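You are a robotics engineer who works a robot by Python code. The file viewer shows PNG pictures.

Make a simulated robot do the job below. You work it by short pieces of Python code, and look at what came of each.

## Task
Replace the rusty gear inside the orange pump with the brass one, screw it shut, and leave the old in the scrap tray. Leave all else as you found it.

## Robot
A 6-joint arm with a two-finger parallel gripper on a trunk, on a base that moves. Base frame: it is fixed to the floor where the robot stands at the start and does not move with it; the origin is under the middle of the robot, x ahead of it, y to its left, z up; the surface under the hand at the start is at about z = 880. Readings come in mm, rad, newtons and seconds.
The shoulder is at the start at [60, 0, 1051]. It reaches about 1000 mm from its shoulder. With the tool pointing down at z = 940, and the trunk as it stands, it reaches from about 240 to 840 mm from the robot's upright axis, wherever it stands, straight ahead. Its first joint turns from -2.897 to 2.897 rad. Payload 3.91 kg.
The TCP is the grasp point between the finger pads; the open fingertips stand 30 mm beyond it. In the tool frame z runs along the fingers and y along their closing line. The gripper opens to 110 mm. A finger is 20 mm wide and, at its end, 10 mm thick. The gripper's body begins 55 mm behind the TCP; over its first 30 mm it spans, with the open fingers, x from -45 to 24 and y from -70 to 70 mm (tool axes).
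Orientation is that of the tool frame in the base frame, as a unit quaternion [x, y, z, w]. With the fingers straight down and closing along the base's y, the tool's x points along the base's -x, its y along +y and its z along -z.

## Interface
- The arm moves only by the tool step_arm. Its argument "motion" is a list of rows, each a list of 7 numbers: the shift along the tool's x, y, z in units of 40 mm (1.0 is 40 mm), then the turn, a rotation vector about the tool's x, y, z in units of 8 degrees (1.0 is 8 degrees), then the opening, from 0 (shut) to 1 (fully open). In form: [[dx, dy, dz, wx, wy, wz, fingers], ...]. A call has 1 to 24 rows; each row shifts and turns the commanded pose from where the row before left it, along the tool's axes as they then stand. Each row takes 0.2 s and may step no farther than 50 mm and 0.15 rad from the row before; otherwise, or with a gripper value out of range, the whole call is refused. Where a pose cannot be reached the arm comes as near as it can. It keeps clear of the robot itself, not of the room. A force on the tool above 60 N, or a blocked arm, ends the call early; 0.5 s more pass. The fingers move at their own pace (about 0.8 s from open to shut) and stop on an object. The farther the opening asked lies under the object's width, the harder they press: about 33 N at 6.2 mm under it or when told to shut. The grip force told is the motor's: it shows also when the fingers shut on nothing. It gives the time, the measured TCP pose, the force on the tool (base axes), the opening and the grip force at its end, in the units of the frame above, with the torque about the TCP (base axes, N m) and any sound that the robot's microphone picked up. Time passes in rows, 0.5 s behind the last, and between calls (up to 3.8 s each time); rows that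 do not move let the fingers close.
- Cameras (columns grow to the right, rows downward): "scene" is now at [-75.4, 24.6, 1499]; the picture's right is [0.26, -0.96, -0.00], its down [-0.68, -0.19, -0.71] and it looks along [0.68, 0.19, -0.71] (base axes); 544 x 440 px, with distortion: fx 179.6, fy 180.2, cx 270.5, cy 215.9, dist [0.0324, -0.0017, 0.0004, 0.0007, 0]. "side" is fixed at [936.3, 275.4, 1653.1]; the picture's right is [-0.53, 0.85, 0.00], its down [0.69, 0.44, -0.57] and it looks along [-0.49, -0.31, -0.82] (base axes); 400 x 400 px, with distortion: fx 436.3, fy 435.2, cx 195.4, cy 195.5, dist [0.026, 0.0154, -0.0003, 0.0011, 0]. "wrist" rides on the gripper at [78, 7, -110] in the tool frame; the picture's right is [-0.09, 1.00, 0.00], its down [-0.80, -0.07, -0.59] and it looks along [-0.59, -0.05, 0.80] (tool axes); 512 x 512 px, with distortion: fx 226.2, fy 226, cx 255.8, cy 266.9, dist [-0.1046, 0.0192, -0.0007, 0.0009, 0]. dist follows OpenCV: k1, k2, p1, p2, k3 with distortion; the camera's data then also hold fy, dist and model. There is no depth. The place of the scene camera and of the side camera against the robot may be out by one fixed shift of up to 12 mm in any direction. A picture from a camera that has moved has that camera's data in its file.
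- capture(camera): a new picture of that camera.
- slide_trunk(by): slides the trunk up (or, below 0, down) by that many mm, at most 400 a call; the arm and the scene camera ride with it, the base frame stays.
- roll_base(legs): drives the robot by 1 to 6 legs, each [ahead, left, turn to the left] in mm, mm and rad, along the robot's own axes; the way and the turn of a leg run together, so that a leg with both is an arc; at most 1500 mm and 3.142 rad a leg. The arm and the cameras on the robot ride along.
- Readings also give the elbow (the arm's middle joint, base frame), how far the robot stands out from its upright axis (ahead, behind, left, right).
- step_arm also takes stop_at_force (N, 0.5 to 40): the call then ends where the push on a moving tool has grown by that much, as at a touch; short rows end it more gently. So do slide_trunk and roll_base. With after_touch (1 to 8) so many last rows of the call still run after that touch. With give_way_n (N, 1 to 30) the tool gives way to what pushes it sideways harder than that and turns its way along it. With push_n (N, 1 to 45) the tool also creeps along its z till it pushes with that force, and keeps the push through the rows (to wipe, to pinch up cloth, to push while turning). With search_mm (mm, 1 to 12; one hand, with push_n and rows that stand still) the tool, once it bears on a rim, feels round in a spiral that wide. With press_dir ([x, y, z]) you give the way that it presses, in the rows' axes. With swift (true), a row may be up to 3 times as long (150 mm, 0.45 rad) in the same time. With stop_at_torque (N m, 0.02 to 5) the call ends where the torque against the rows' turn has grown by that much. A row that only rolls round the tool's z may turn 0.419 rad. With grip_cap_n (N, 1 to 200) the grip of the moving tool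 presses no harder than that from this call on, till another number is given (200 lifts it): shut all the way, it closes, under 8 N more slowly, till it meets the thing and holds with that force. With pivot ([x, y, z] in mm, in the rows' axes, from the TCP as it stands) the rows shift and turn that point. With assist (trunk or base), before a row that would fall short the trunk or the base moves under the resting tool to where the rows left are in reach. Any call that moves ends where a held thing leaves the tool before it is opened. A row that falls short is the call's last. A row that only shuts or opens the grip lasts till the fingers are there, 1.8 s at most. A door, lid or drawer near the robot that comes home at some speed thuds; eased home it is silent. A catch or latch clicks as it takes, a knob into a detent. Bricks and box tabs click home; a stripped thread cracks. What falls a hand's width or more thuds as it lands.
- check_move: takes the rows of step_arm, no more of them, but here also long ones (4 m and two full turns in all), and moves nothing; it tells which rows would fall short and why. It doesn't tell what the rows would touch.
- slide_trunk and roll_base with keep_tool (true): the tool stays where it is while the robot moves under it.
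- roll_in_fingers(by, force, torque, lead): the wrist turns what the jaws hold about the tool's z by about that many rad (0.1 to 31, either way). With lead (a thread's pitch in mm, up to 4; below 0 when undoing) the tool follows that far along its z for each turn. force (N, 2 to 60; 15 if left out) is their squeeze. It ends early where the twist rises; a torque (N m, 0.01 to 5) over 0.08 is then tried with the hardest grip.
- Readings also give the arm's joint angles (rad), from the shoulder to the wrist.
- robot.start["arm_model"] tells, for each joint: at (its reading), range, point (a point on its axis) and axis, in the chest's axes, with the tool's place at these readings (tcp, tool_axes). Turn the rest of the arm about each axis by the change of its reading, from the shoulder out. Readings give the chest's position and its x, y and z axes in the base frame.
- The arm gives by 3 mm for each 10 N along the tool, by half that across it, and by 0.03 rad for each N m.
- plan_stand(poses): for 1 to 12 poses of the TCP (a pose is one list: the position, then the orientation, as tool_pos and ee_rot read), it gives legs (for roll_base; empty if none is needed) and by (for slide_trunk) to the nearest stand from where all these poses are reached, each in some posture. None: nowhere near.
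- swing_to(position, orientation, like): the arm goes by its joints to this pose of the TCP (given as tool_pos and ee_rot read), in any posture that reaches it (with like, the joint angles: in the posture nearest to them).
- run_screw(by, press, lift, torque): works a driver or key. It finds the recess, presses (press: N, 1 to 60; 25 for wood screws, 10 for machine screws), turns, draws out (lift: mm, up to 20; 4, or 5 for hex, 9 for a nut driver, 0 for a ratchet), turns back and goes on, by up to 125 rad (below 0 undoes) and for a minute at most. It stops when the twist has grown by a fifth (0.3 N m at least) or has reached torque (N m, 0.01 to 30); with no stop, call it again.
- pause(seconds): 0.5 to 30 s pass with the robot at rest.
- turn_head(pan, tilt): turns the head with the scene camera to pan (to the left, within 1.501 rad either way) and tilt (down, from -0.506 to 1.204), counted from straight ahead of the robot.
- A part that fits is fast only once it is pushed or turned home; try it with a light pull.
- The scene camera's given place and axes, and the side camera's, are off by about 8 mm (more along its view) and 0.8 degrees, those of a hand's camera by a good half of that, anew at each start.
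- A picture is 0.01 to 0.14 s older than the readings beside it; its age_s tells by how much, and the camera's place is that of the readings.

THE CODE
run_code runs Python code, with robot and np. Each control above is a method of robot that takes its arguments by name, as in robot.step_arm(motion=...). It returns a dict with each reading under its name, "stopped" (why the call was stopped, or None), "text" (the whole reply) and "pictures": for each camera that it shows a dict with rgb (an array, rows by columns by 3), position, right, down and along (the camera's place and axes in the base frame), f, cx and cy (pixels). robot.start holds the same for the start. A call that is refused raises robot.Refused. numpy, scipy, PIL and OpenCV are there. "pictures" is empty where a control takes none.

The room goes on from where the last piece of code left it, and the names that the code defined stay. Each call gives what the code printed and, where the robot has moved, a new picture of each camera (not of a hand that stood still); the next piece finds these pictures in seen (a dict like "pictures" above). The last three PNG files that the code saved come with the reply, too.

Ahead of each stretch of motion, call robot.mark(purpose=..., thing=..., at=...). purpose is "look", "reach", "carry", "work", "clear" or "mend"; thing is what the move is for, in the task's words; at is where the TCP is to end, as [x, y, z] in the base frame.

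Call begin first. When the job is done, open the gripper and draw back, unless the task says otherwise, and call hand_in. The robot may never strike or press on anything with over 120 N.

Request:
begin()

```text
The code runs in /workdir/runs/start0.
time: 0.0
tool_pos: [423.6, -261.2, 1151.7]
ee_rot: [0.0, 1.0, 0.0, 0.0]
contact_force: [0.3, -0.8, -0.3]
moment: [0.03, 0.05, 0.01]
finger_gap: 110.2
grasp_force: 0.0
joint angles: [0.476, 0.346, 0.0, 1.41, 0.0, 1.386, -0.476]
elbow: [147.6, -43.8, 1471.4]
trunk travel left (down, up): [-466.0, 74.0]
robot x, y, heading: [-1.0, -2.4, 0.001]
stands out: [502.0, 280.0, 280.0, 332.0]
chest position: [-0.2, 0.2, 1050.8]
chest axes: [[1.0, 0.0, -0.0006], [0.0, 1.0, 0.0007], [0.0006, -0.0007, 1.0]]
head pan, tilt: [0.267, 0.787]
at 0 s; pictures: scene, wrist, side
```

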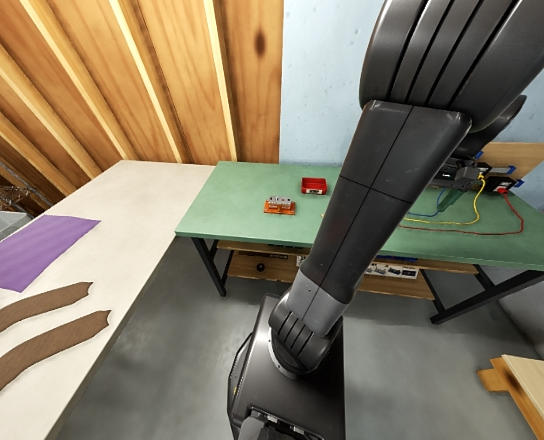

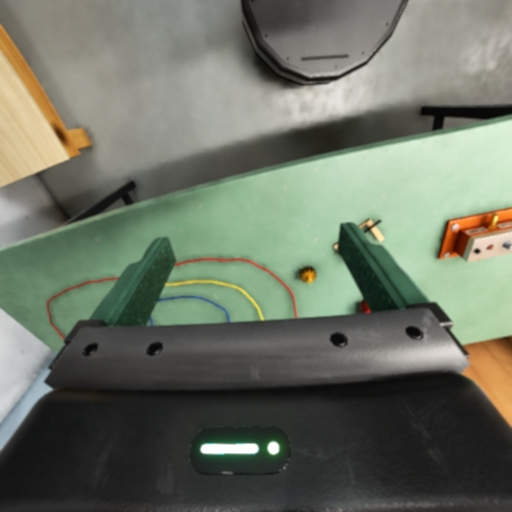

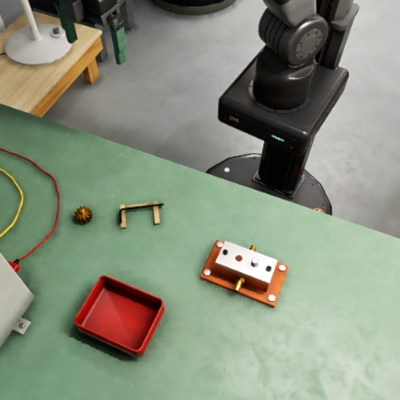

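```python
from PIL import Image
import cv2, json
print(robot.start.keys())
for k,v in robot.start.items():
    if k not in('pictures',): print(k, v)
for c,p in robot.start['pictures'].items():
    print(c,{k:v for k,v in p.items() if k!='rgb'})
def crop(rgb,box,s,name):
    im=Image.fromarray(np.asarray(rgb).astype(np.uint8)).crop(box)
    im=im.resize((int(im.width*s),int(im.height*s)),Image.BICUBIC); im.save(name)
P=robot.start['pictures']
crop(P['side']['rgb'],(180,220,300,320),8,'a.png')
crop(P['side']['rgb'],(60,170,180,260),8,'b.png')
crop(P['wrist']['rgb'],(280,170,512,330),4,'c.png')
```

```text
dict_keys(['stopped', 'text', 'time', 'tool_pos', 'ee_rot', 'contact_force', 'moment', 'finger_gap', 'grasp_force', 'joint angles', 'elbow', 'trunk travel left (down, up)', 'robot x, y, heading', 'stands out', 'chest position', 'chest axes', 'head pan, tilt', 'pictures', 'arm_model'])
stopped None
text time: 0.0
tool_pos: [423.6, -261.2, 1151.7]
ee_rot: [0.0, 1.0, 0.0, 0.0]
contact_force: [0.3, -0.8, -0.3]
moment: [0.03, 0.05, 0.01]
finger_gap: 110.2
grasp_force: 0.0
joint angles: [0.476, 0.346, 0.0, 1.41, 0.0, 1.386, -0.476]
elbow: [147.6, -43.8, 1471.4]
trunk travel left (down, up): [-466.0, 74.0]
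robot x, y, heading: [-1.0, -2.4, 0.001]
stands out: [502.0, 280.0, 280.0, 332.0]
chest position: [-0.2, 0.2, 1050.8]
chest axes: [[1.0, 0.0, -0.0006], [0.0, 1.0, 0.0007], [0.0006, -0.0007, 1.0]]
head pan, tilt: [0.267, 0.787]
time 0.0
tool_pos [423.6, -261.2, 1151.7]
ee_rot [0.0, 1.0, 0.0, 0.0]
contact_force [0.3, -0.8, -0.3]
moment [0.03, 0.05, 0.01]
finger_gap 110.2
grasp_force 0.0
joint angles [0.476, 0.346, 0.0, 1.41, 0.0, 1.386, -0.476]
elbow [147.6, -43.8, 1471.4]
trunk travel left (down, up) [-466.0, 74.0]
robot x, y, heading [-1.0, -2.4, 0.001]
stands out [502.0, 280.0, 280.0, 332.0]
chest position [-0.2, 0.2, 1050.8]
chest axes [[1.0, 0.0, -0.0006], [0.0, 1.0, 0.0007], [0.0006, -0.0007, 1.0]]
head pan, tilt [0.267, 0.787]
arm_model {'at': [0.47717, 0.3454, 0.0, 1.41075, 0.0, 1.38544, -0.477], 'range': [[-2.86234, 2.86234], [-1.46608, 2.05949], [0.0, 0.0], [0.03491, 2.6529], [-2.86234, 2.86234], [-2.00713, 2.00713], [-3.00197, 3.00197]], 'point': [[59.5, 0.6, -179.8], [59.4, 0.7, 0.2], [98.1, -19.3, 121.6], [146.7, -44.3, 421.8], [239.1, -92.1, 351.5], [423.0, -260.4, 306.6], [423.0, -260.5, 236.6]], 'axis': [[0.0006, -0.0007, -1.0], [0.4592, 0.8883, -0.0003], [0.0, 0.0, 0.0], [0.4592, 0.8883, -0.0003], [0.8732, -0.4515, -0.1836], [0.4592, 0.8883, -0.0004], [0.0005, -0.0007, -1.0]], 'slides': [False, False, False, False, False, False, False], 'tcp': [423.1, -260.6, 101.6], 'tool_axes': [[-1.0, 0.0, -0.0005], [0.0, 1.0, -0.0007], [0.0005, -0.0007, -1.0]]}
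scene {'position': array([ -75.4,   24.6, 1499. ]), 'right': array([ 2.638e-01, -9.646e-01, -8.000e-04]), 'down': array([-0.6837, -0.1864, -0.7055]), 'along': array([ 0.6804,  0.1867, -0.7087]), 'f': 179.6, 'cx': 270.5, 'cy': 215.9, 'fy': 180.2, 'dist': array([ 0.0324, -0.0017,  0.0004,  0.0007,  0.    ]), 'model': 'radial', 'age_s': 0.026}
wrist {'position': array([ 345.5, -255.7, 1261.4]), 'right': array([8.680e-02, 9.962e-01, 7.000e-04]), 'down': array([ 0.8021, -0.0703,  0.593 ]), 'along': array([ 0.5908, -0.0509, -0.8052]), 'f': 226.2, 'cx': 255.8, 'cy': 266.9, 'fy': 226.0, 'dist': array([-0.1046,  0.0192, -0.0007,  0.0009,  0.    ]), 'model': 'radial', 'age_s': 0.047}
side {'position': array([ 936.3,  275.4, 1653.1]), 'right': array([-0.5322,  0.8466,  0.    ]), 'down': array([ 0.6928,  0.4355, -0.5748]), 'along': array([-0.4866, -0.3059, -0.8183]), 'f': 436.3, 'cx': 195.4, 'cy': 195.5, 'fy': 435.2, 'dist': array([ 0.026 ,  0.0154, -0.0003,  0.0011,  0.    ]), 'model': 'radial', 'age_s': 0.097}
at 0 s; pictures: a.png, b.png, c.png
```

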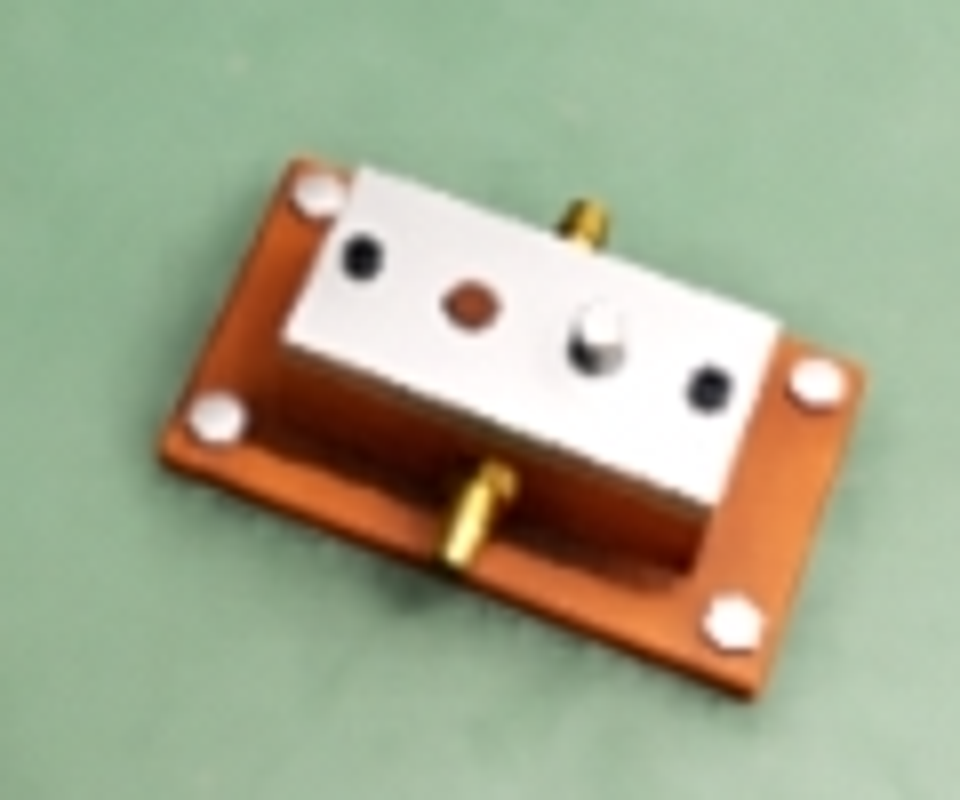

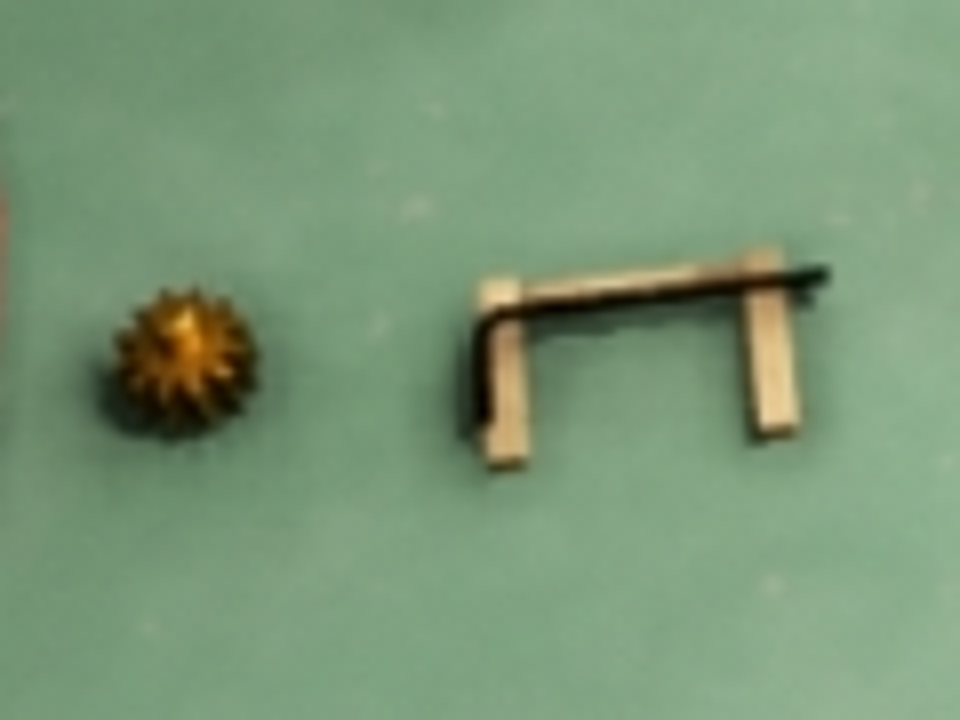

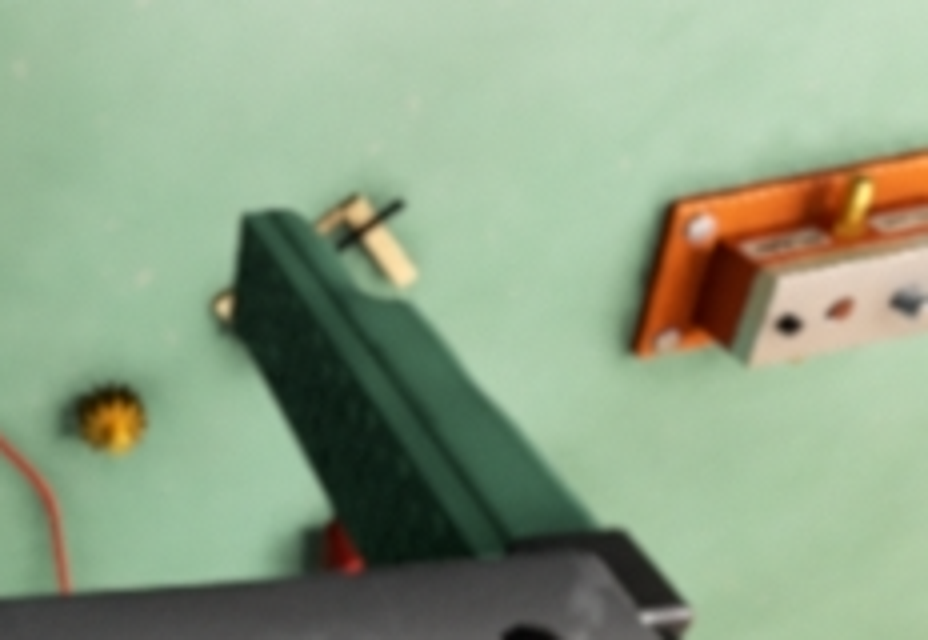

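```python
from scipy.spatial.transform import Rotation as Rot
np.set_printoptions(precision=2,suppress=True,linewidth=150)
def K(p): return np.array([[p['f'],0,p['cx']],[0,p.get('fy',p['f']),p['cy']],[0,0,1.]])
def RM(p): return np.array([p['right'],p['down'],p['along']],float)
def ray(p,uv):
    n=cv2.undistortPointsIter(np.array([[uv]],float),K(p),np.array(p['dist'],float),None,None,(3,100,1e-9))[0,0]
    d=RM(p).T@np.array([n[0],n[1],1.]); return np.array(p['position'],float),d/np.linalg.norm(d)
def onz(p,uv,z):
    o,d=ray(p,uv); return o+d*(z-o[2])/d[2]
def proj(p,X):
    X=np.atleast_2d(np.array(X,float)); c=(X-np.array(p['position']))@RM(p).T
    return cv2.projectPoints(c,np.zeros(3),np.zeros(3),K(p),np.array(p['dist'],float))[0][:,0]
def tri(obs):
    A=np.zeros((3,3));b=np.zeros(3);rs=[ray(p,uv) for p,uv in obs]
    for o,d in rs:
        M=np.eye(3)-np.outer(d,d);A+=M;b+=M@o
    X=np.linalg.solve(A,b)
    return X,[round(float(np.linalg.norm(np.cross(X-o,d))),2) for o,d in rs]
S0=P['side'];W0=P['wrist'];C0=P['scene']
def c2(box,s,uv): return (box[0]+uv[0]/s-0.5,box[1]+uv[1]/s-0.5)
a=lambda uv:c2((180,220),8,uv); b=lambda uv:c2((60,170),8,uv); c=lambda uv:c2((280,170),4,uv)
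for n,s,w in [('screwA',a((362,258)),c((790,324))),('rust',a((471,305)),c((840,309))),('bolt',a((318,193)),c((701,227))),('keytip',b((828,273)),c((402,204))),('gear',b((185,355)),c((113,422))),('restcorner',b((778,425)),c((407,278)))]:
    print(n,tri([(S0,s),(W0,w)]))
crop(P['scene']['rgb'],(240,160,360,240),8,'a.png')
crop(P['side']['rgb'],(0,0,400,400),3,'b.png')
```

```text
screwA (array([584.14, 125.79, 940.08]), [7.48, 7.48])
rust (array([579.75, 151.92, 936.94]), [7.37, 7.37])
bolt (array([554.24,  98.71, 898.42]), [7.41, 7.41])
keytip (array([534.7 , -50.77, 894.18]), [5.75, 5.75])
gear (array([ 646.99, -176.06,  895.63]), [3.75, 3.75])
restcorner (array([577.47, -36.59, 888.99]), [6.23, 6.23])
at 0 s; pictures: a.png, b.png
```

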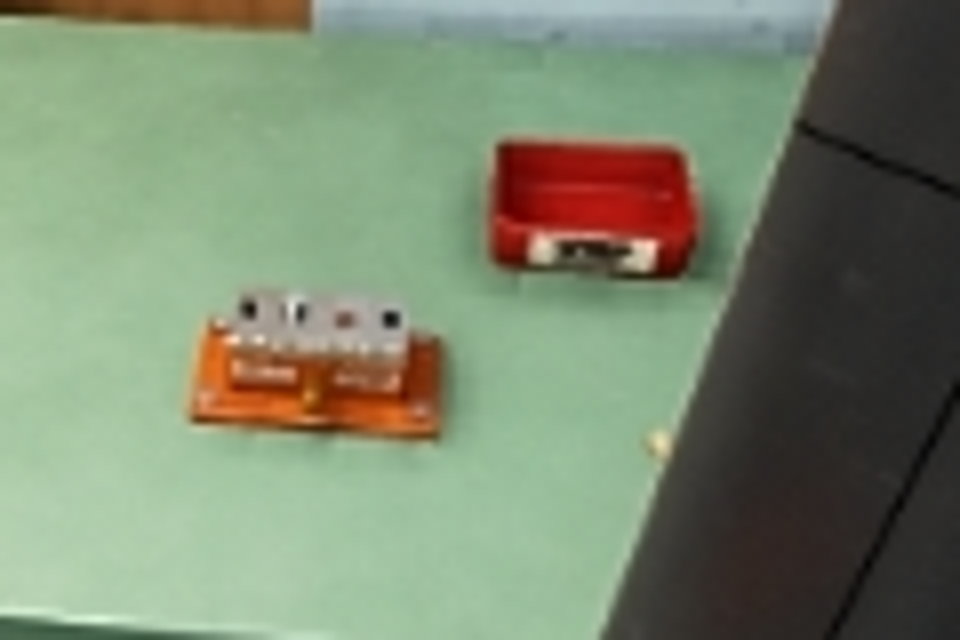

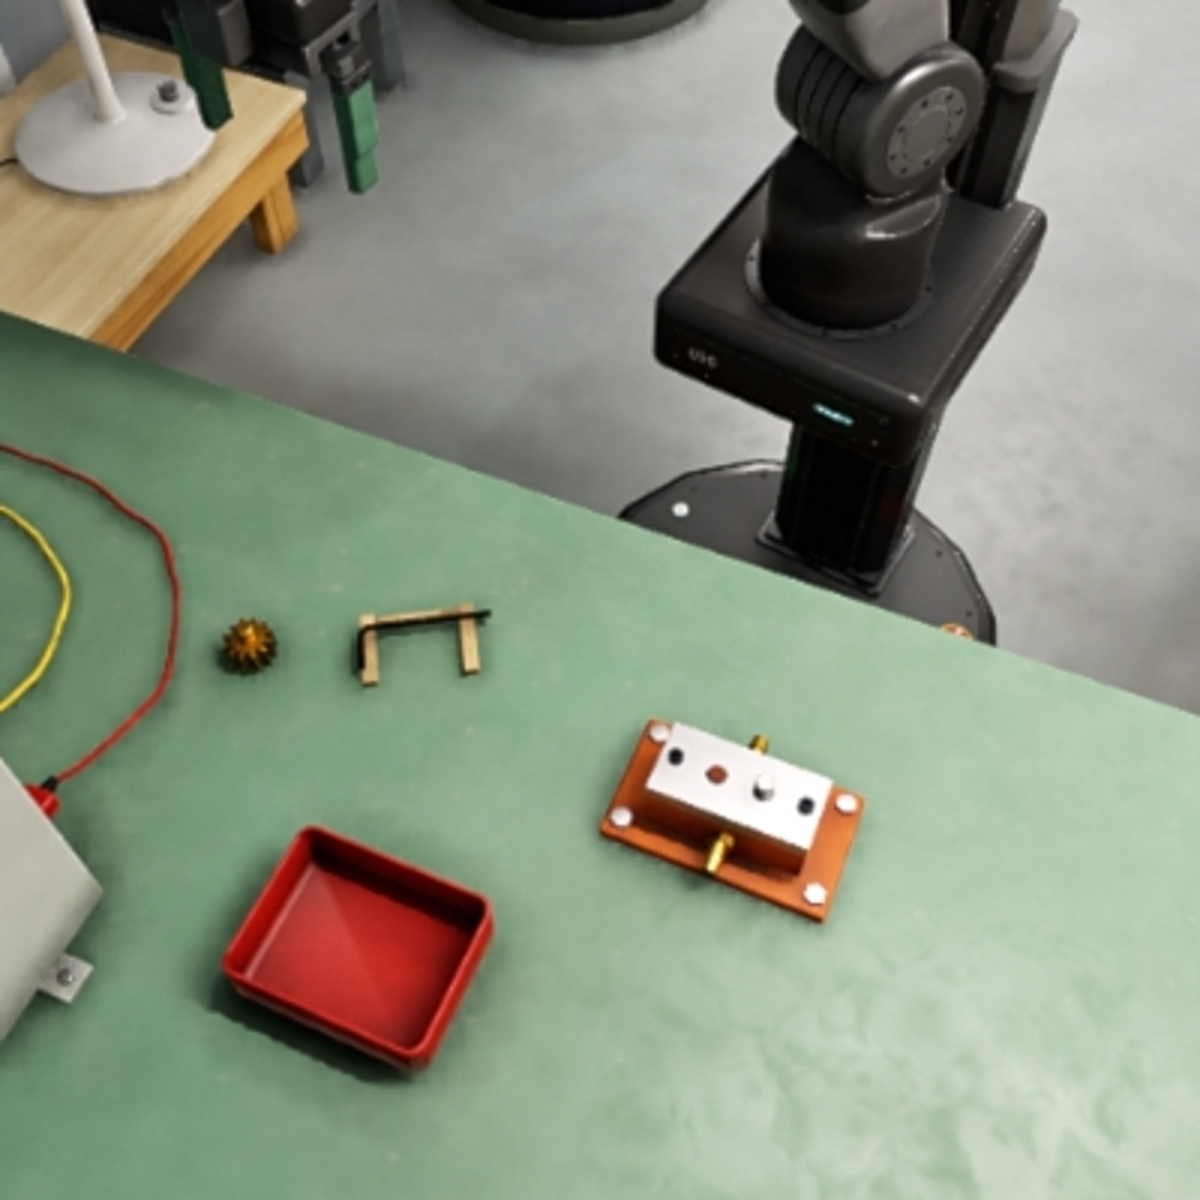

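```python
for n,uv,z in [('tip',b((828,273)),893),('bend',b((484,318)),893),('short',b((485,427)),893),('L0',b((498,280)),890),('L1',b((508,460)),890),('R0',b((762,250)),890),('R1',b((778,425)),890),('gear',b((185,355)),895),
   ('sA',a((362,258)),940),('sB',a((709,389)),940),('rust',a((471,305)),936),('shaft',a((597,348)),936),('c1',a((362,165)),936),('c2',a((783,322)),936),('c3',a((716,505)),936),('c4',a((284,337)),936),
   ('t1',(103,275),915),('t2',(164,300),915),('t3',(139,354),915),('t4',(74,322),915)]:
    print(n,onz(S0,uv,z))
for n,uv,z in [('tip',c((402,204)),893),('R1',c((407,278)),890),('R0',c((355,200)),890),('L0',c((220,305)),890),('gear',c((113,422)),895),('sA',c((790,324)),940),('rust',c((840,309)),936)]:
    print('w',n,onz(W0,uv,z))
crop(W0['rgb'],(320,200,400,270),12,'a.png')
```

```text
tip [538.26 -55.26 893.  ]
bend [ 597.57 -122.99  893.  ]
short [ 623.84 -102.26  893.  ]
L0 [ 584.75 -128.84  890.  ]
L1 [627.31 -92.74 890.  ]
R0 [539.92 -75.55 890.  ]
R1 [582.26 -40.66 890.  ]
gear [ 648.43 -180.01  895.  ]
sA [590.46 121.4  940.  ]
sB [577.67 203.22 940.  ]
rust [585.71 147.56 936.  ]
shaft [580.02 176.86 936.  ]
c1 [567.32 108.35 936.  ]
c2 [551.73 209.49 936.  ]
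c3 [599.91 216.66 936.  ]
c4 [615.37 115.61 936.  ]
t1 [738.3  -48.85 915.  ]
t2 [718.47  72.86 915.  ]
t3 [816.59  90.66 915.  ]
t4 [832.62 -35.34 915.  ]
w tip [531.44 -45.81 893.  ]
w R1 [572.64 -32.6  890.  ]
w R0 [529.49 -66.93 890.  ]
w L0 [ 580.74 -123.4   890.  ]
w gear [ 644.63 -173.17  895.  ]
w sA [579.87 132.64 940.  ]
w rust [576.24 160.05 936.  ]
at 0 s; pictures: a.png
```

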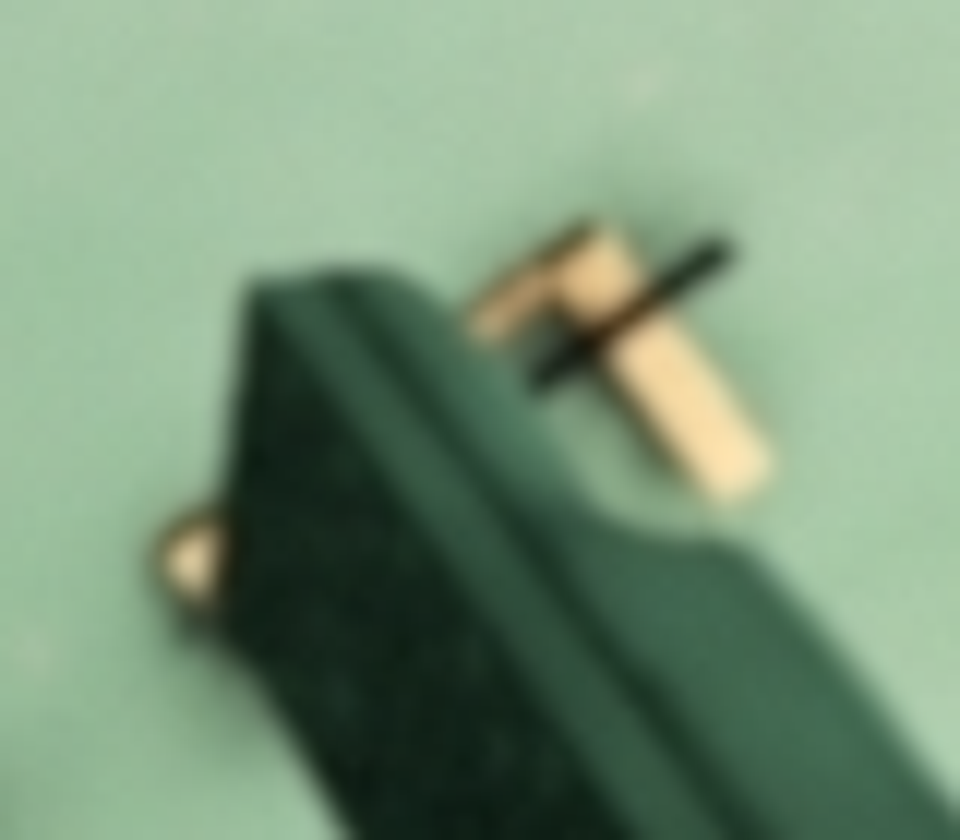

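```python
from scipy.spatial.transform import Slerp
last=robot.start; LOG=[]; PICS=[]
def pose(r=None):
    r=r or last
    return np.array(r['tool_pos'],float),Rot.from_quat(r['ee_rot'])
def Rdown(head_deg):
    # fingers down, tool x toward this heading
    h=np.radians(head_deg); x=np.array([np.cos(h),np.sin(h),0]); z=np.array([0,0,-1.]); return Rot.from_matrix(np.c_[x,np.cross(z,x),z])
def to_rows(poses,gs,p0=None,R0=None):
    if p0 is None: p0,R0=pose()
    rows=[]
    for (p,R),g in zip(poses,gs):
        rows.append([*(R0.inv().apply(p-p0)/40),*((R0.inv()*R).as_rotvec()/np.radians(8)),float(np.clip(g,0,1))]); p0,R0=p,R
    return [[float(v) for v in r] for r in rows]
G=1.0
def plan(way,g=None,v=42,w=0.135,blend=25,gspan=(0,1),start=None):
    # way: list of (pos,R); corners rounded, eased ends
    p0,R0=start or pose(); Ps=[p0]+[np.array(q[0],float) for q in way]; Rs=[R0]+[q[1] for q in way]
    T=[0]
    for i in range(1,len(Ps)):
        T.append(T[-1]+max(np.linalg.norm(Ps[i]-Ps[i-1])/v,(Rs[i-1].inv()*Rs[i]).magnitude()/w,1e-3))
    T=np.array(T); sl=Slerp(T,Rot.concatenate(Rs)); Ps=np.array(Ps)
    lin=lambda t:np.array([np.interp(t,T,Ps[:,k]) for k in range(3)])
    def pos(t):
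        for i in range(1,len(T)-1):
            h=min(blend/v,(T[i]-T[i-1])/2,(T[i+1]-T[i])/2)
            if abs(t-T[i])<h:
                s=(t-T[i]+h)/(2*h); return (1-s)**2*lin(T[i]-h)+2*s*(1-s)*Ps[i]+s*s*lin(T[i]+h)
        return lin(t)
    n=max(2,int(np.ceil(T[-1]+1.0))); wt=np.ones(n); wt[0]=wt[-1]=0.5
    ts=np.minimum(np.cumsum(wt)/wt.sum()*T[-1],T[-1])
    g=G if g is None else g
    gs=[G+(g-G)*np.clip((t/T[-1]-gspan[0])/(gspan[1]-gspan[0]),0,1) for t in ts]
    return to_rows([(pos(t),sl(t)) for t in ts],gs,p0,R0)
def show(r):
    p,R=pose(r); M=R.as_matrix()
    print('t',r['time'],'pos',p,'head %.1f'%np.degrees(np.arctan2(M[1,0],M[0,0])),'z',np.round(M[:,2],3).tolist(),'F',r['contact_force'],'M',r['moment'],'gap',r['finger_gap'],'grip',r['grasp_force'],'q',r['joint angles'],'stopped',r['stopped'])
    known=('time','tool_pos','ee_rot','contact_force','moment','finger_gap','grasp_force','joint angles','elbow','trunk travel','robot x','stands out','chest','head pan')
    for l in r['text'].split('\n'):
        if not l.startswith(known): print('   >',l)
def did(r):
    global last
    last=r; LOG.append(r); show(r); return r
def run(rows,**kw):
    global G
    for i in range(0,len(rows),24):
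        r=did(robot.step_arm(motion=rows[i:i+24],**kw)); G=rows[min(i+23,len(rows)-1)][6]
        if r['stopped']: break
    return r
def snap(name,cam='wrist',n=6):
    rs=[robot.capture(camera=cam) for _ in range(n)]
    p=dict(rs[-1]['pictures'][cam]); p['rgb']=np.mean([r['pictures'][cam]['rgb'].astype(float) for r in rs],0); p['tp'],p['tR']=pose()
    V[name]=p; return p
V={}
snap('w0'); snap('s0','side'); snap('c0','scene')
tgt=np.array([568,-90,975.])
rows=plan([(tgt,Rdown(-49))],g=0.4)
print(len(rows)); print(robot.check_move(motion=rows)['text'])
robot.mark(purpose='reach',thing='hex key',at=tgt.tolist())
r=run(rows)
p=snap('w1'); crop(p['rgb'],(156,80,356,280),5,'a.png')
```

```text
18
every row is in reach
t 4.8 pos [569.  -92.7 975. ] head -49.2 z [-0.003, -0.001, -1.0] F [0.1, -0.8, 0.4] M [0.01, 0.01, -0.02] gap 43.3 grip 0.1 q [0.052, 0.688, 0.0, 1.447, -0.002, 1.009, -2.335] stopped None
   > joints allow a turn about the tool's z of: [5.236, -0.524]
at 5 s; pictures: scene, wrist, side, a.png
```

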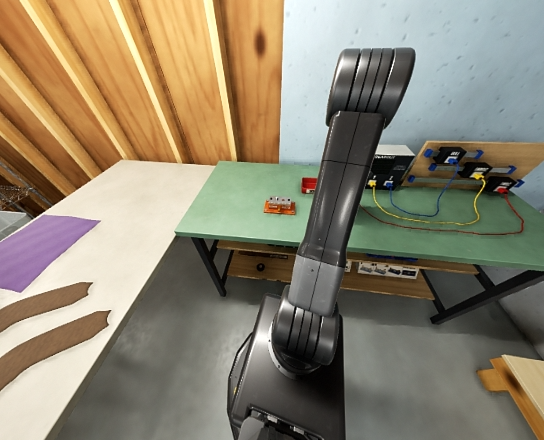

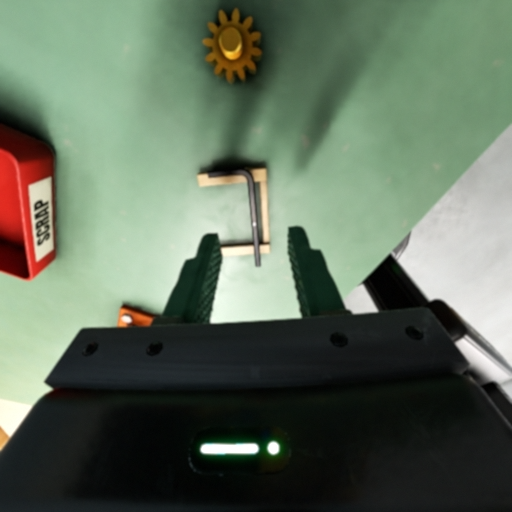

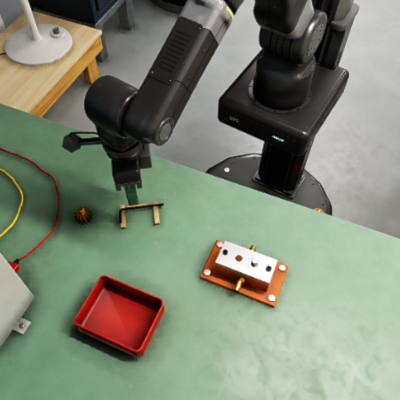

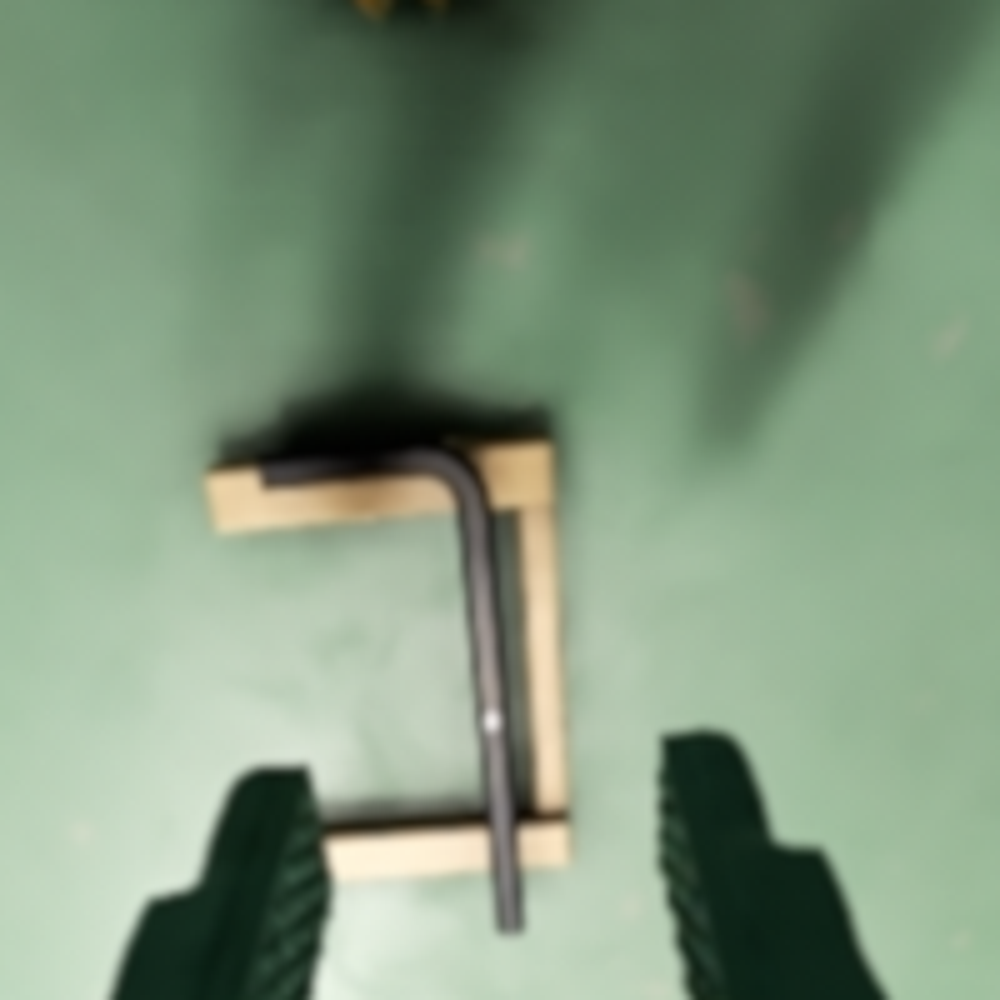

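```python
def gcrop(p,box,s,name,gamma=1.0,step=10,pts=None):
    rgb=np.clip((np.asarray(p['rgb'],float)/255)**gamma*255,0,255).astype(np.uint8)
    im=np.array(Image.fromarray(rgb).crop(box).resize(((box[2]-box[0])*s,(box[3]-box[1])*s),Image.BICUBIC)).copy()
    for u in range((box[0]//step+1)*step,box[2],step):
        x=int((u-box[0]+.5)*s); cv2.line(im,(x,0),(x,8),(255,0,0),1); cv2.putText(im,str(u),(x-12,20),0,0.4,(255,0,0),1)
    for v in range((box[1]//step+1)*step,box[3],step):
        y=int((v-box[1]+.5)*s); cv2.line(im,(0,y),(8,y),(255,0,0),1); cv2.putText(im,str(v),(10,y+4),0,0.4,(255,0,0),1)
    if pts is not None:
        for u,v in pts: cv2.circle(im,(int(round((u-box[0]+.5)*s)),int(round((v-box[1]+.5)*s))),2,(0,255,255),-1)
    Image.fromarray(im).save(name)
gcrop(V['w1'],(185,155,305,275),8,'a.png',0.6)
gcrop(V['w1'],(185,0,285,100),9,'b.png',0.7)
snap('s1','side'); gcrop(V['s1'],(50,60,190,240),6,'c.png',0.6)
r=robot.capture(camera='wrist'); print(r['text']); print(last['text'])
for k in('w0','w1'):
    p=V[k]; print(p['tR'].inv().apply(p['position']-p['tp']), np.round(p['tR'].inv().apply(RM(p)),4).tolist())
AM=robot.start['arm_model']
def fk(q,r=None):
    r=r or last
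    p=np.array(AM['tcp']);M=np.array(AM['tool_axes']).T
    for i in range(6,-1,-1):
        ax=np.array(AM['axis'][i]); 
        if not ax.any(): continue
        Q=Rot.from_rotvec(ax/np.linalg.norm(ax)*(q[i]-AM['at'][i])).as_matrix(); o=np.array(AM['point'][i]); p=o+Q@(p-o); M=Q@M
    Cx=np.array(r['chest axes']).T
    return np.array(r['chest position'])+Cx@p,Cx@M
print(fk(robot.start['joint angles'],robot.start)[0],fk(AM['at'],robot.start)[0],fk(last['joint angles'])[0])
```

```text
taken
time: 4.8
tool_pos: [569.0, -92.7, 975.0]
ee_rot: [0.909, -0.416, -0.001, 0.001]
contact_force: [0.1, -0.8, 0.4]
moment: [0.01, 0.01, -0.02]
finger_gap: 43.3
grasp_force: 0.1
joint angles: [0.052, 0.688, 0.0, 1.447, -0.002, 1.009, -2.335]
elbow: [295.5, -13.0, 1415.0]
joints allow a turn about the tool's z of: [5.236, -0.524]
trunk travel left (down, up): [-466.0, 74.0]
robot x, y, heading: [-1.0, -2.4, 0.001]
stands out: [638.0, 280.0, 280.0, 280.0]
chest position: [2.2, -1.7, 1051.8]
chest axes: [[1.0, 0.0, -0.0013], [0.0, 1.0, 0.0002], [0.0013, -0.0002, 1.0]]
head pan, tilt: [0.267, 0.787]
[  78.1    5.5 -109.7] [[-0.0868, 0.9962, -0.0007], [-0.8021, -0.0703, -0.593], [-0.5908, -0.0509, 0.8052]]
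[  77.25    6.19 -110.26] [[-0.0881, 0.9961, 0.0], [-0.8012, -0.0708, -0.5943], [-0.592, -0.0524, 0.8042]]
[ 423.43 -260.13 1151.96] [ 422.96 -260.47 1151.96] [568.88 -92.95 975.86]
at 5 s; pictures: a.png, b.png, c.png
```

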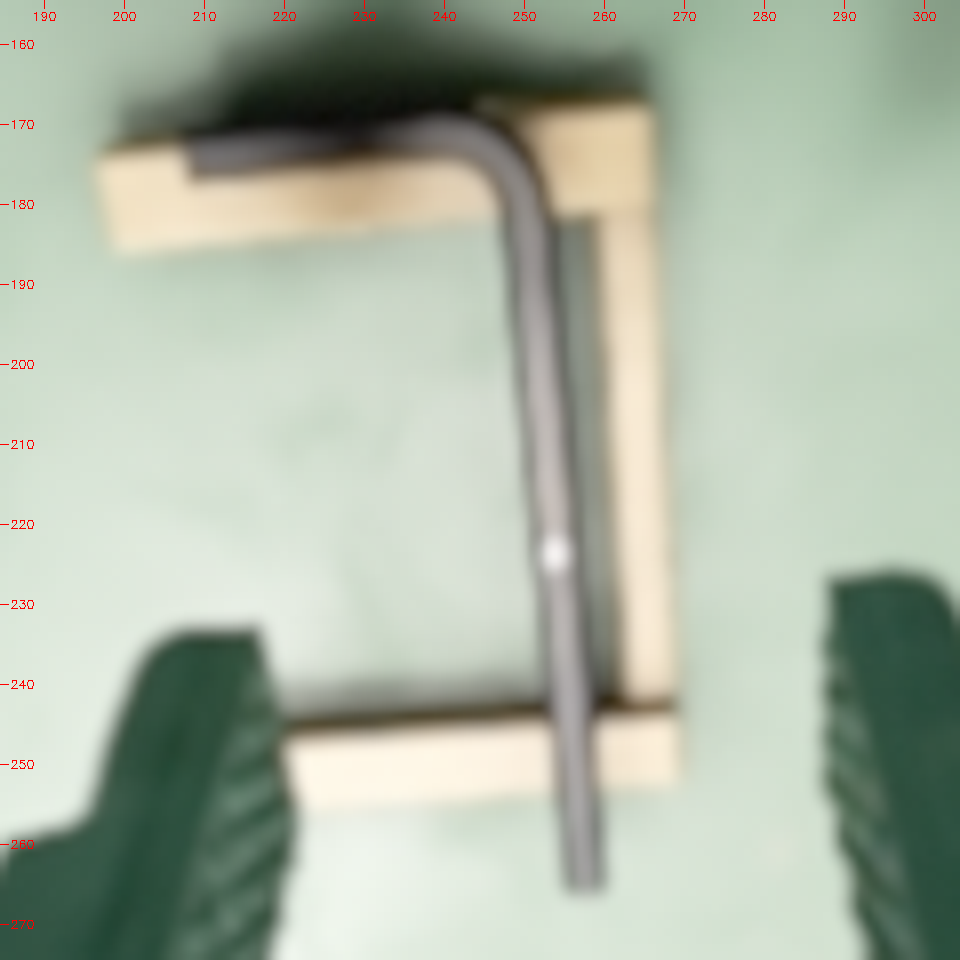

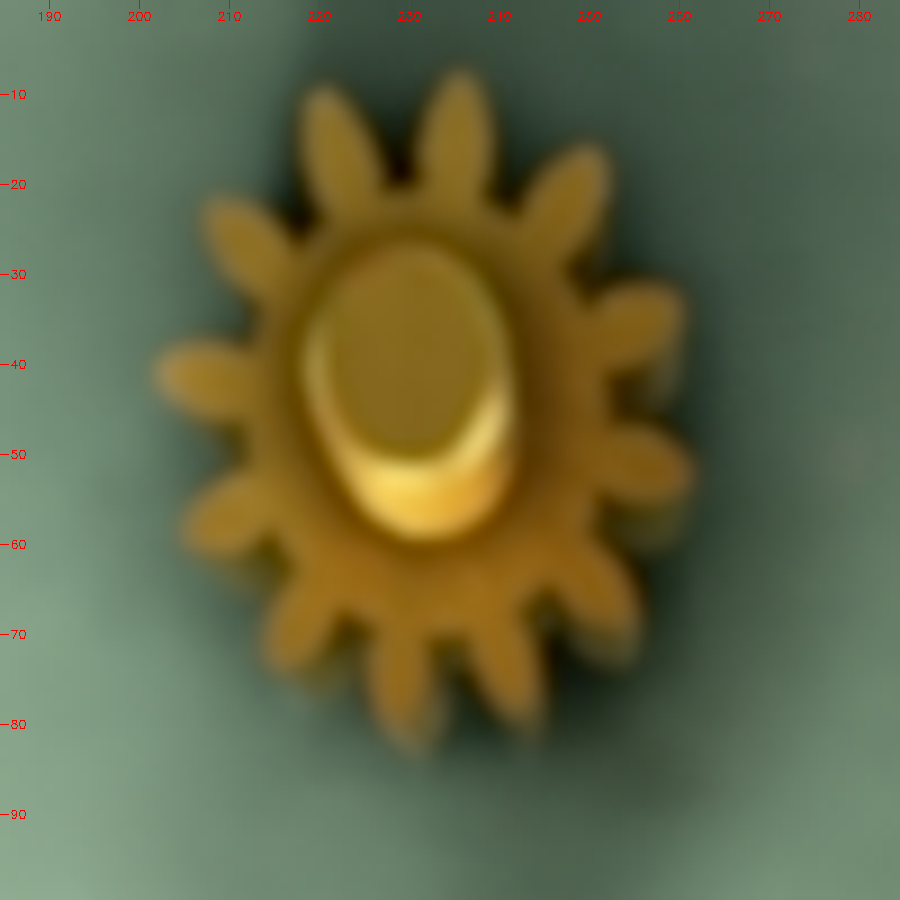

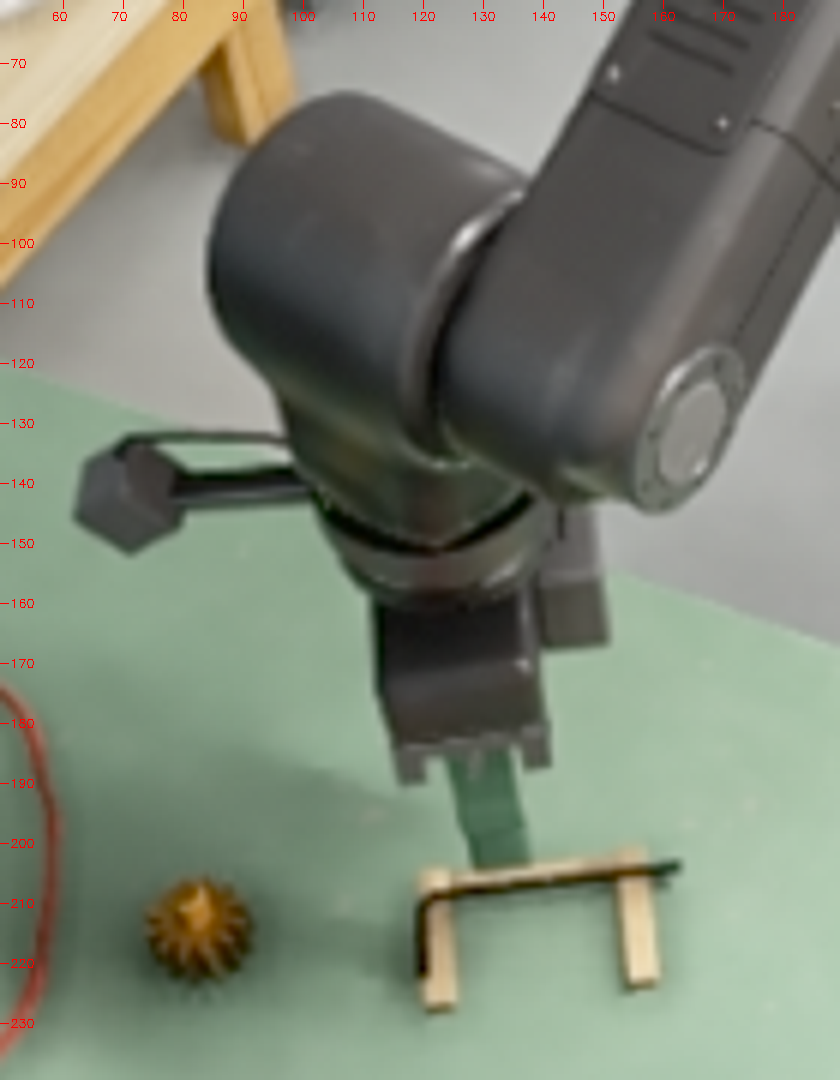

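```python
CT=np.array([78.,6.8,-110.]); RC=np.array([[-0.0872,0.9962,0],[-0.8017,-0.0702,-0.5936],[-0.5913,-0.0518,0.8048]])
u_,_,vt_=np.linalg.svd(RC); RC=u_@vt_
tc=dict(V['w1']); tc.update(position=CT,right=RC[0],down=RC[1],along=RC[2])
for g in(110,44):
    print(proj(tc,[[10,-g/2,30],[10,g/2,30],[-10,-g/2,30],[-10,g/2,30]]))
w0,w1,s0=V['w0'],V['w1'],V['s0']
d=lambda uv:c2((320,200),12,uv)
print('tip',tri([(w0,d((730,248))),(w1,(257.6,265.7))]))
print('R0 outer',tri([(w0,d((605,222))),(w1,(269.5,252.7))]))
print('L0 outer',tri([(w0,d((158,562))),(w1,(266,167.5))]))
print('gear',tri([(w0,c((113,422))),(w1,(231.5,47))]))
for n,uv,z in [('tip',(257.6,265.7),891),('mid',(250.5,185),891),('short',(207.8,174.2),891),('sh2',(240,171.5),891),('L1o',(196.3,174.3),888),('L1i',(198.8,186.5),888),('L0o',(266,167.5),888),('raili',(259.5,185),884),('railo',(266.5,185),884),('R0i',(269,243.7),888),('R0o',(269.5,252.7),888)]:
    X=onz(w1,uv,z); print(n,X,Rdown(-49).inv().apply(X-np.array([569,-92.7,0])))
gcrop(w0,(140,225,200,285),12,'a.png',0.5); gcrop(w0,(320,210,380,270),12,'b.png',0.5); gcrop(w1,(150,215,360,335),5,'c.png',0.45)
```

```text
[[176.48 232.32]
 [335.63 219.63]
 [184.05 255.95]
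 [332.54 244.95]]
[[222.64 228.21]
 [286.99 223.07]
 [227.27 252.61]
 [287.22 248.17]]
tip (array([531.18, -43.82, 892.95]), [1.29, 1.29])
R0 outer (array([528.43, -61.22, 886.99]), [1.42, 1.42])
L0 outer (array([ 582.78, -125.82,  888.34]), [0.47, 0.47])
gear (array([ 647.95, -173.79,  892.04]), [1.54, 1.54])
tip [530.06 -41.17 891.  ] [ -64.44   -4.41 -891.  ]
mid [ 585.09 -106.55  891.  ] [  21.     -3.06 -891.  ]
short [619.39 -93.45 891.  ] [  33.63  -37.54 -891.  ]
sh2 [ 598.6 -110.7  891. ] [  33.01  -10.53 -891.  ]
L1o [627.52 -86.84 888.  ] [  33.97  -48.01 -888.  ]
L1i [620.77 -78.79 888.  ] [  23.47  -48.2  -888.  ]
L0o [ 582.6  -125.31  888.  ] [  33.53   11.13 -888.  ]
raili [ 577.56 -109.42  884.  ] [  18.23    4.51 -884.  ]
railo [ 572.55 -113.04  884.  ] [  17.68   10.66 -884.  ]
R0i [535.6  -68.39 888.  ] [ -40.26    9.26 -888.  ]
R0o [528.55 -60.13 888.  ] [ -51.12    9.16 -888.  ]
at 5 s; pictures: a.png, b.png, c.png
```

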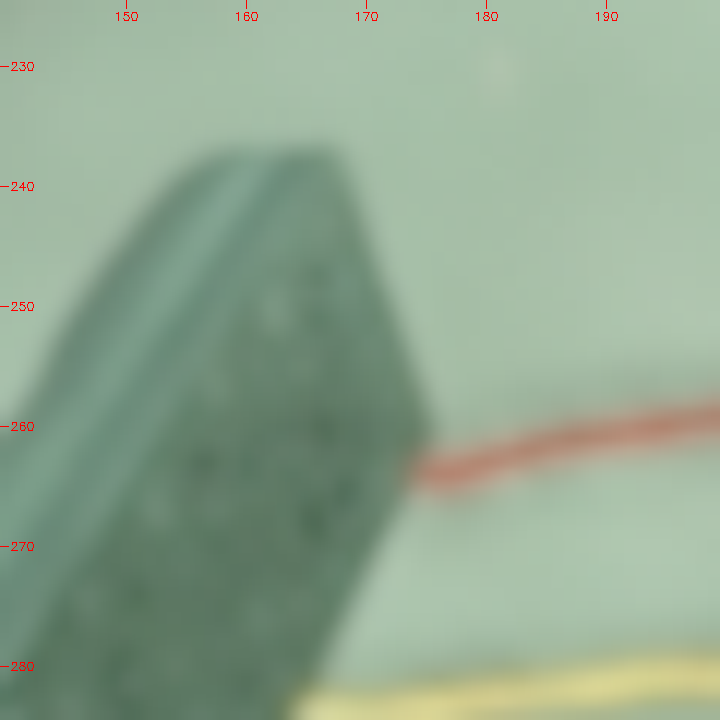

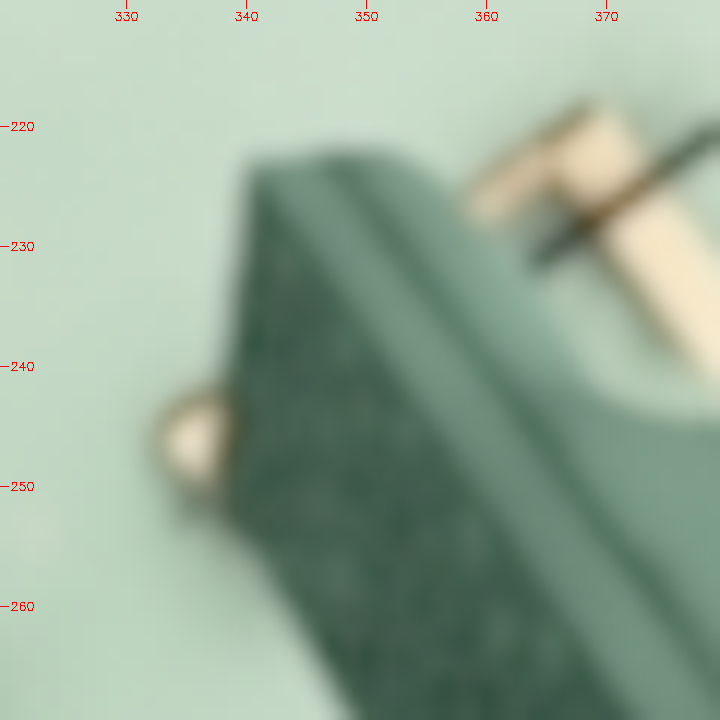

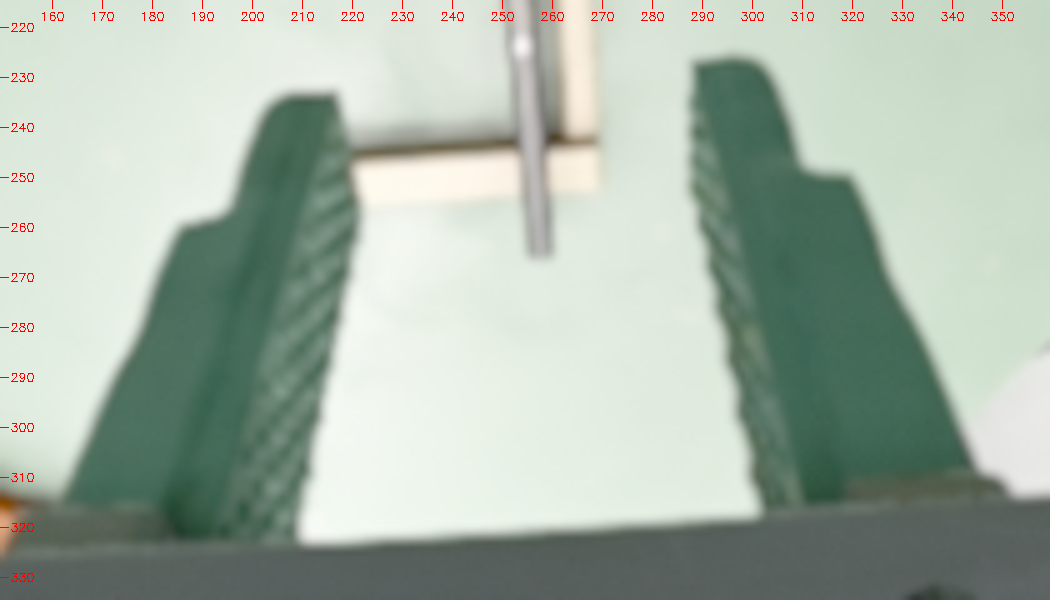

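```python
def ortho(p,z,x0,x1,y0,y1,s):
    xs=np.arange(x1,x0,-1/s); ys=np.arange(y1,y0,-1/s)
    Y,X=np.meshgrid(ys,xs); uv=proj(p,np.c_[X.ravel(),Y.ravel(),np.full(X.size,z)]).astype(np.float32)
    return cv2.remap(np.asarray(p['rgb'],np.float32),uv[:,0].reshape(X.shape),uv[:,1].reshape(X.shape),cv2.INTER_CUBIC)
def hp(im):
    g=im[...,0]-0.5*im[...,1]; return np.clip(128+12*(g-cv2.medianBlur(np.clip(g+60,0,255).astype(np.uint8),31)+60),0,255)
ims=[ortho(p,880,450,720,-260,40,2) for p in(w0,w1,s0)]
Image.fromarray(np.vstack([np.hstack([np.clip(i,0,255) for i in ims]),np.hstack([np.dstack([hp(i)]*3) for i in ims])]).astype(np.uint8)).save('a.png')
gcrop(s0,(110,192,170,237),16,'b.png',0.8,5)
gcrop(w0,(430,195,512,270),12,'c.png',0.8,5)
```

```text
at 5 s; pictures: a.png, b.png, c.png
```

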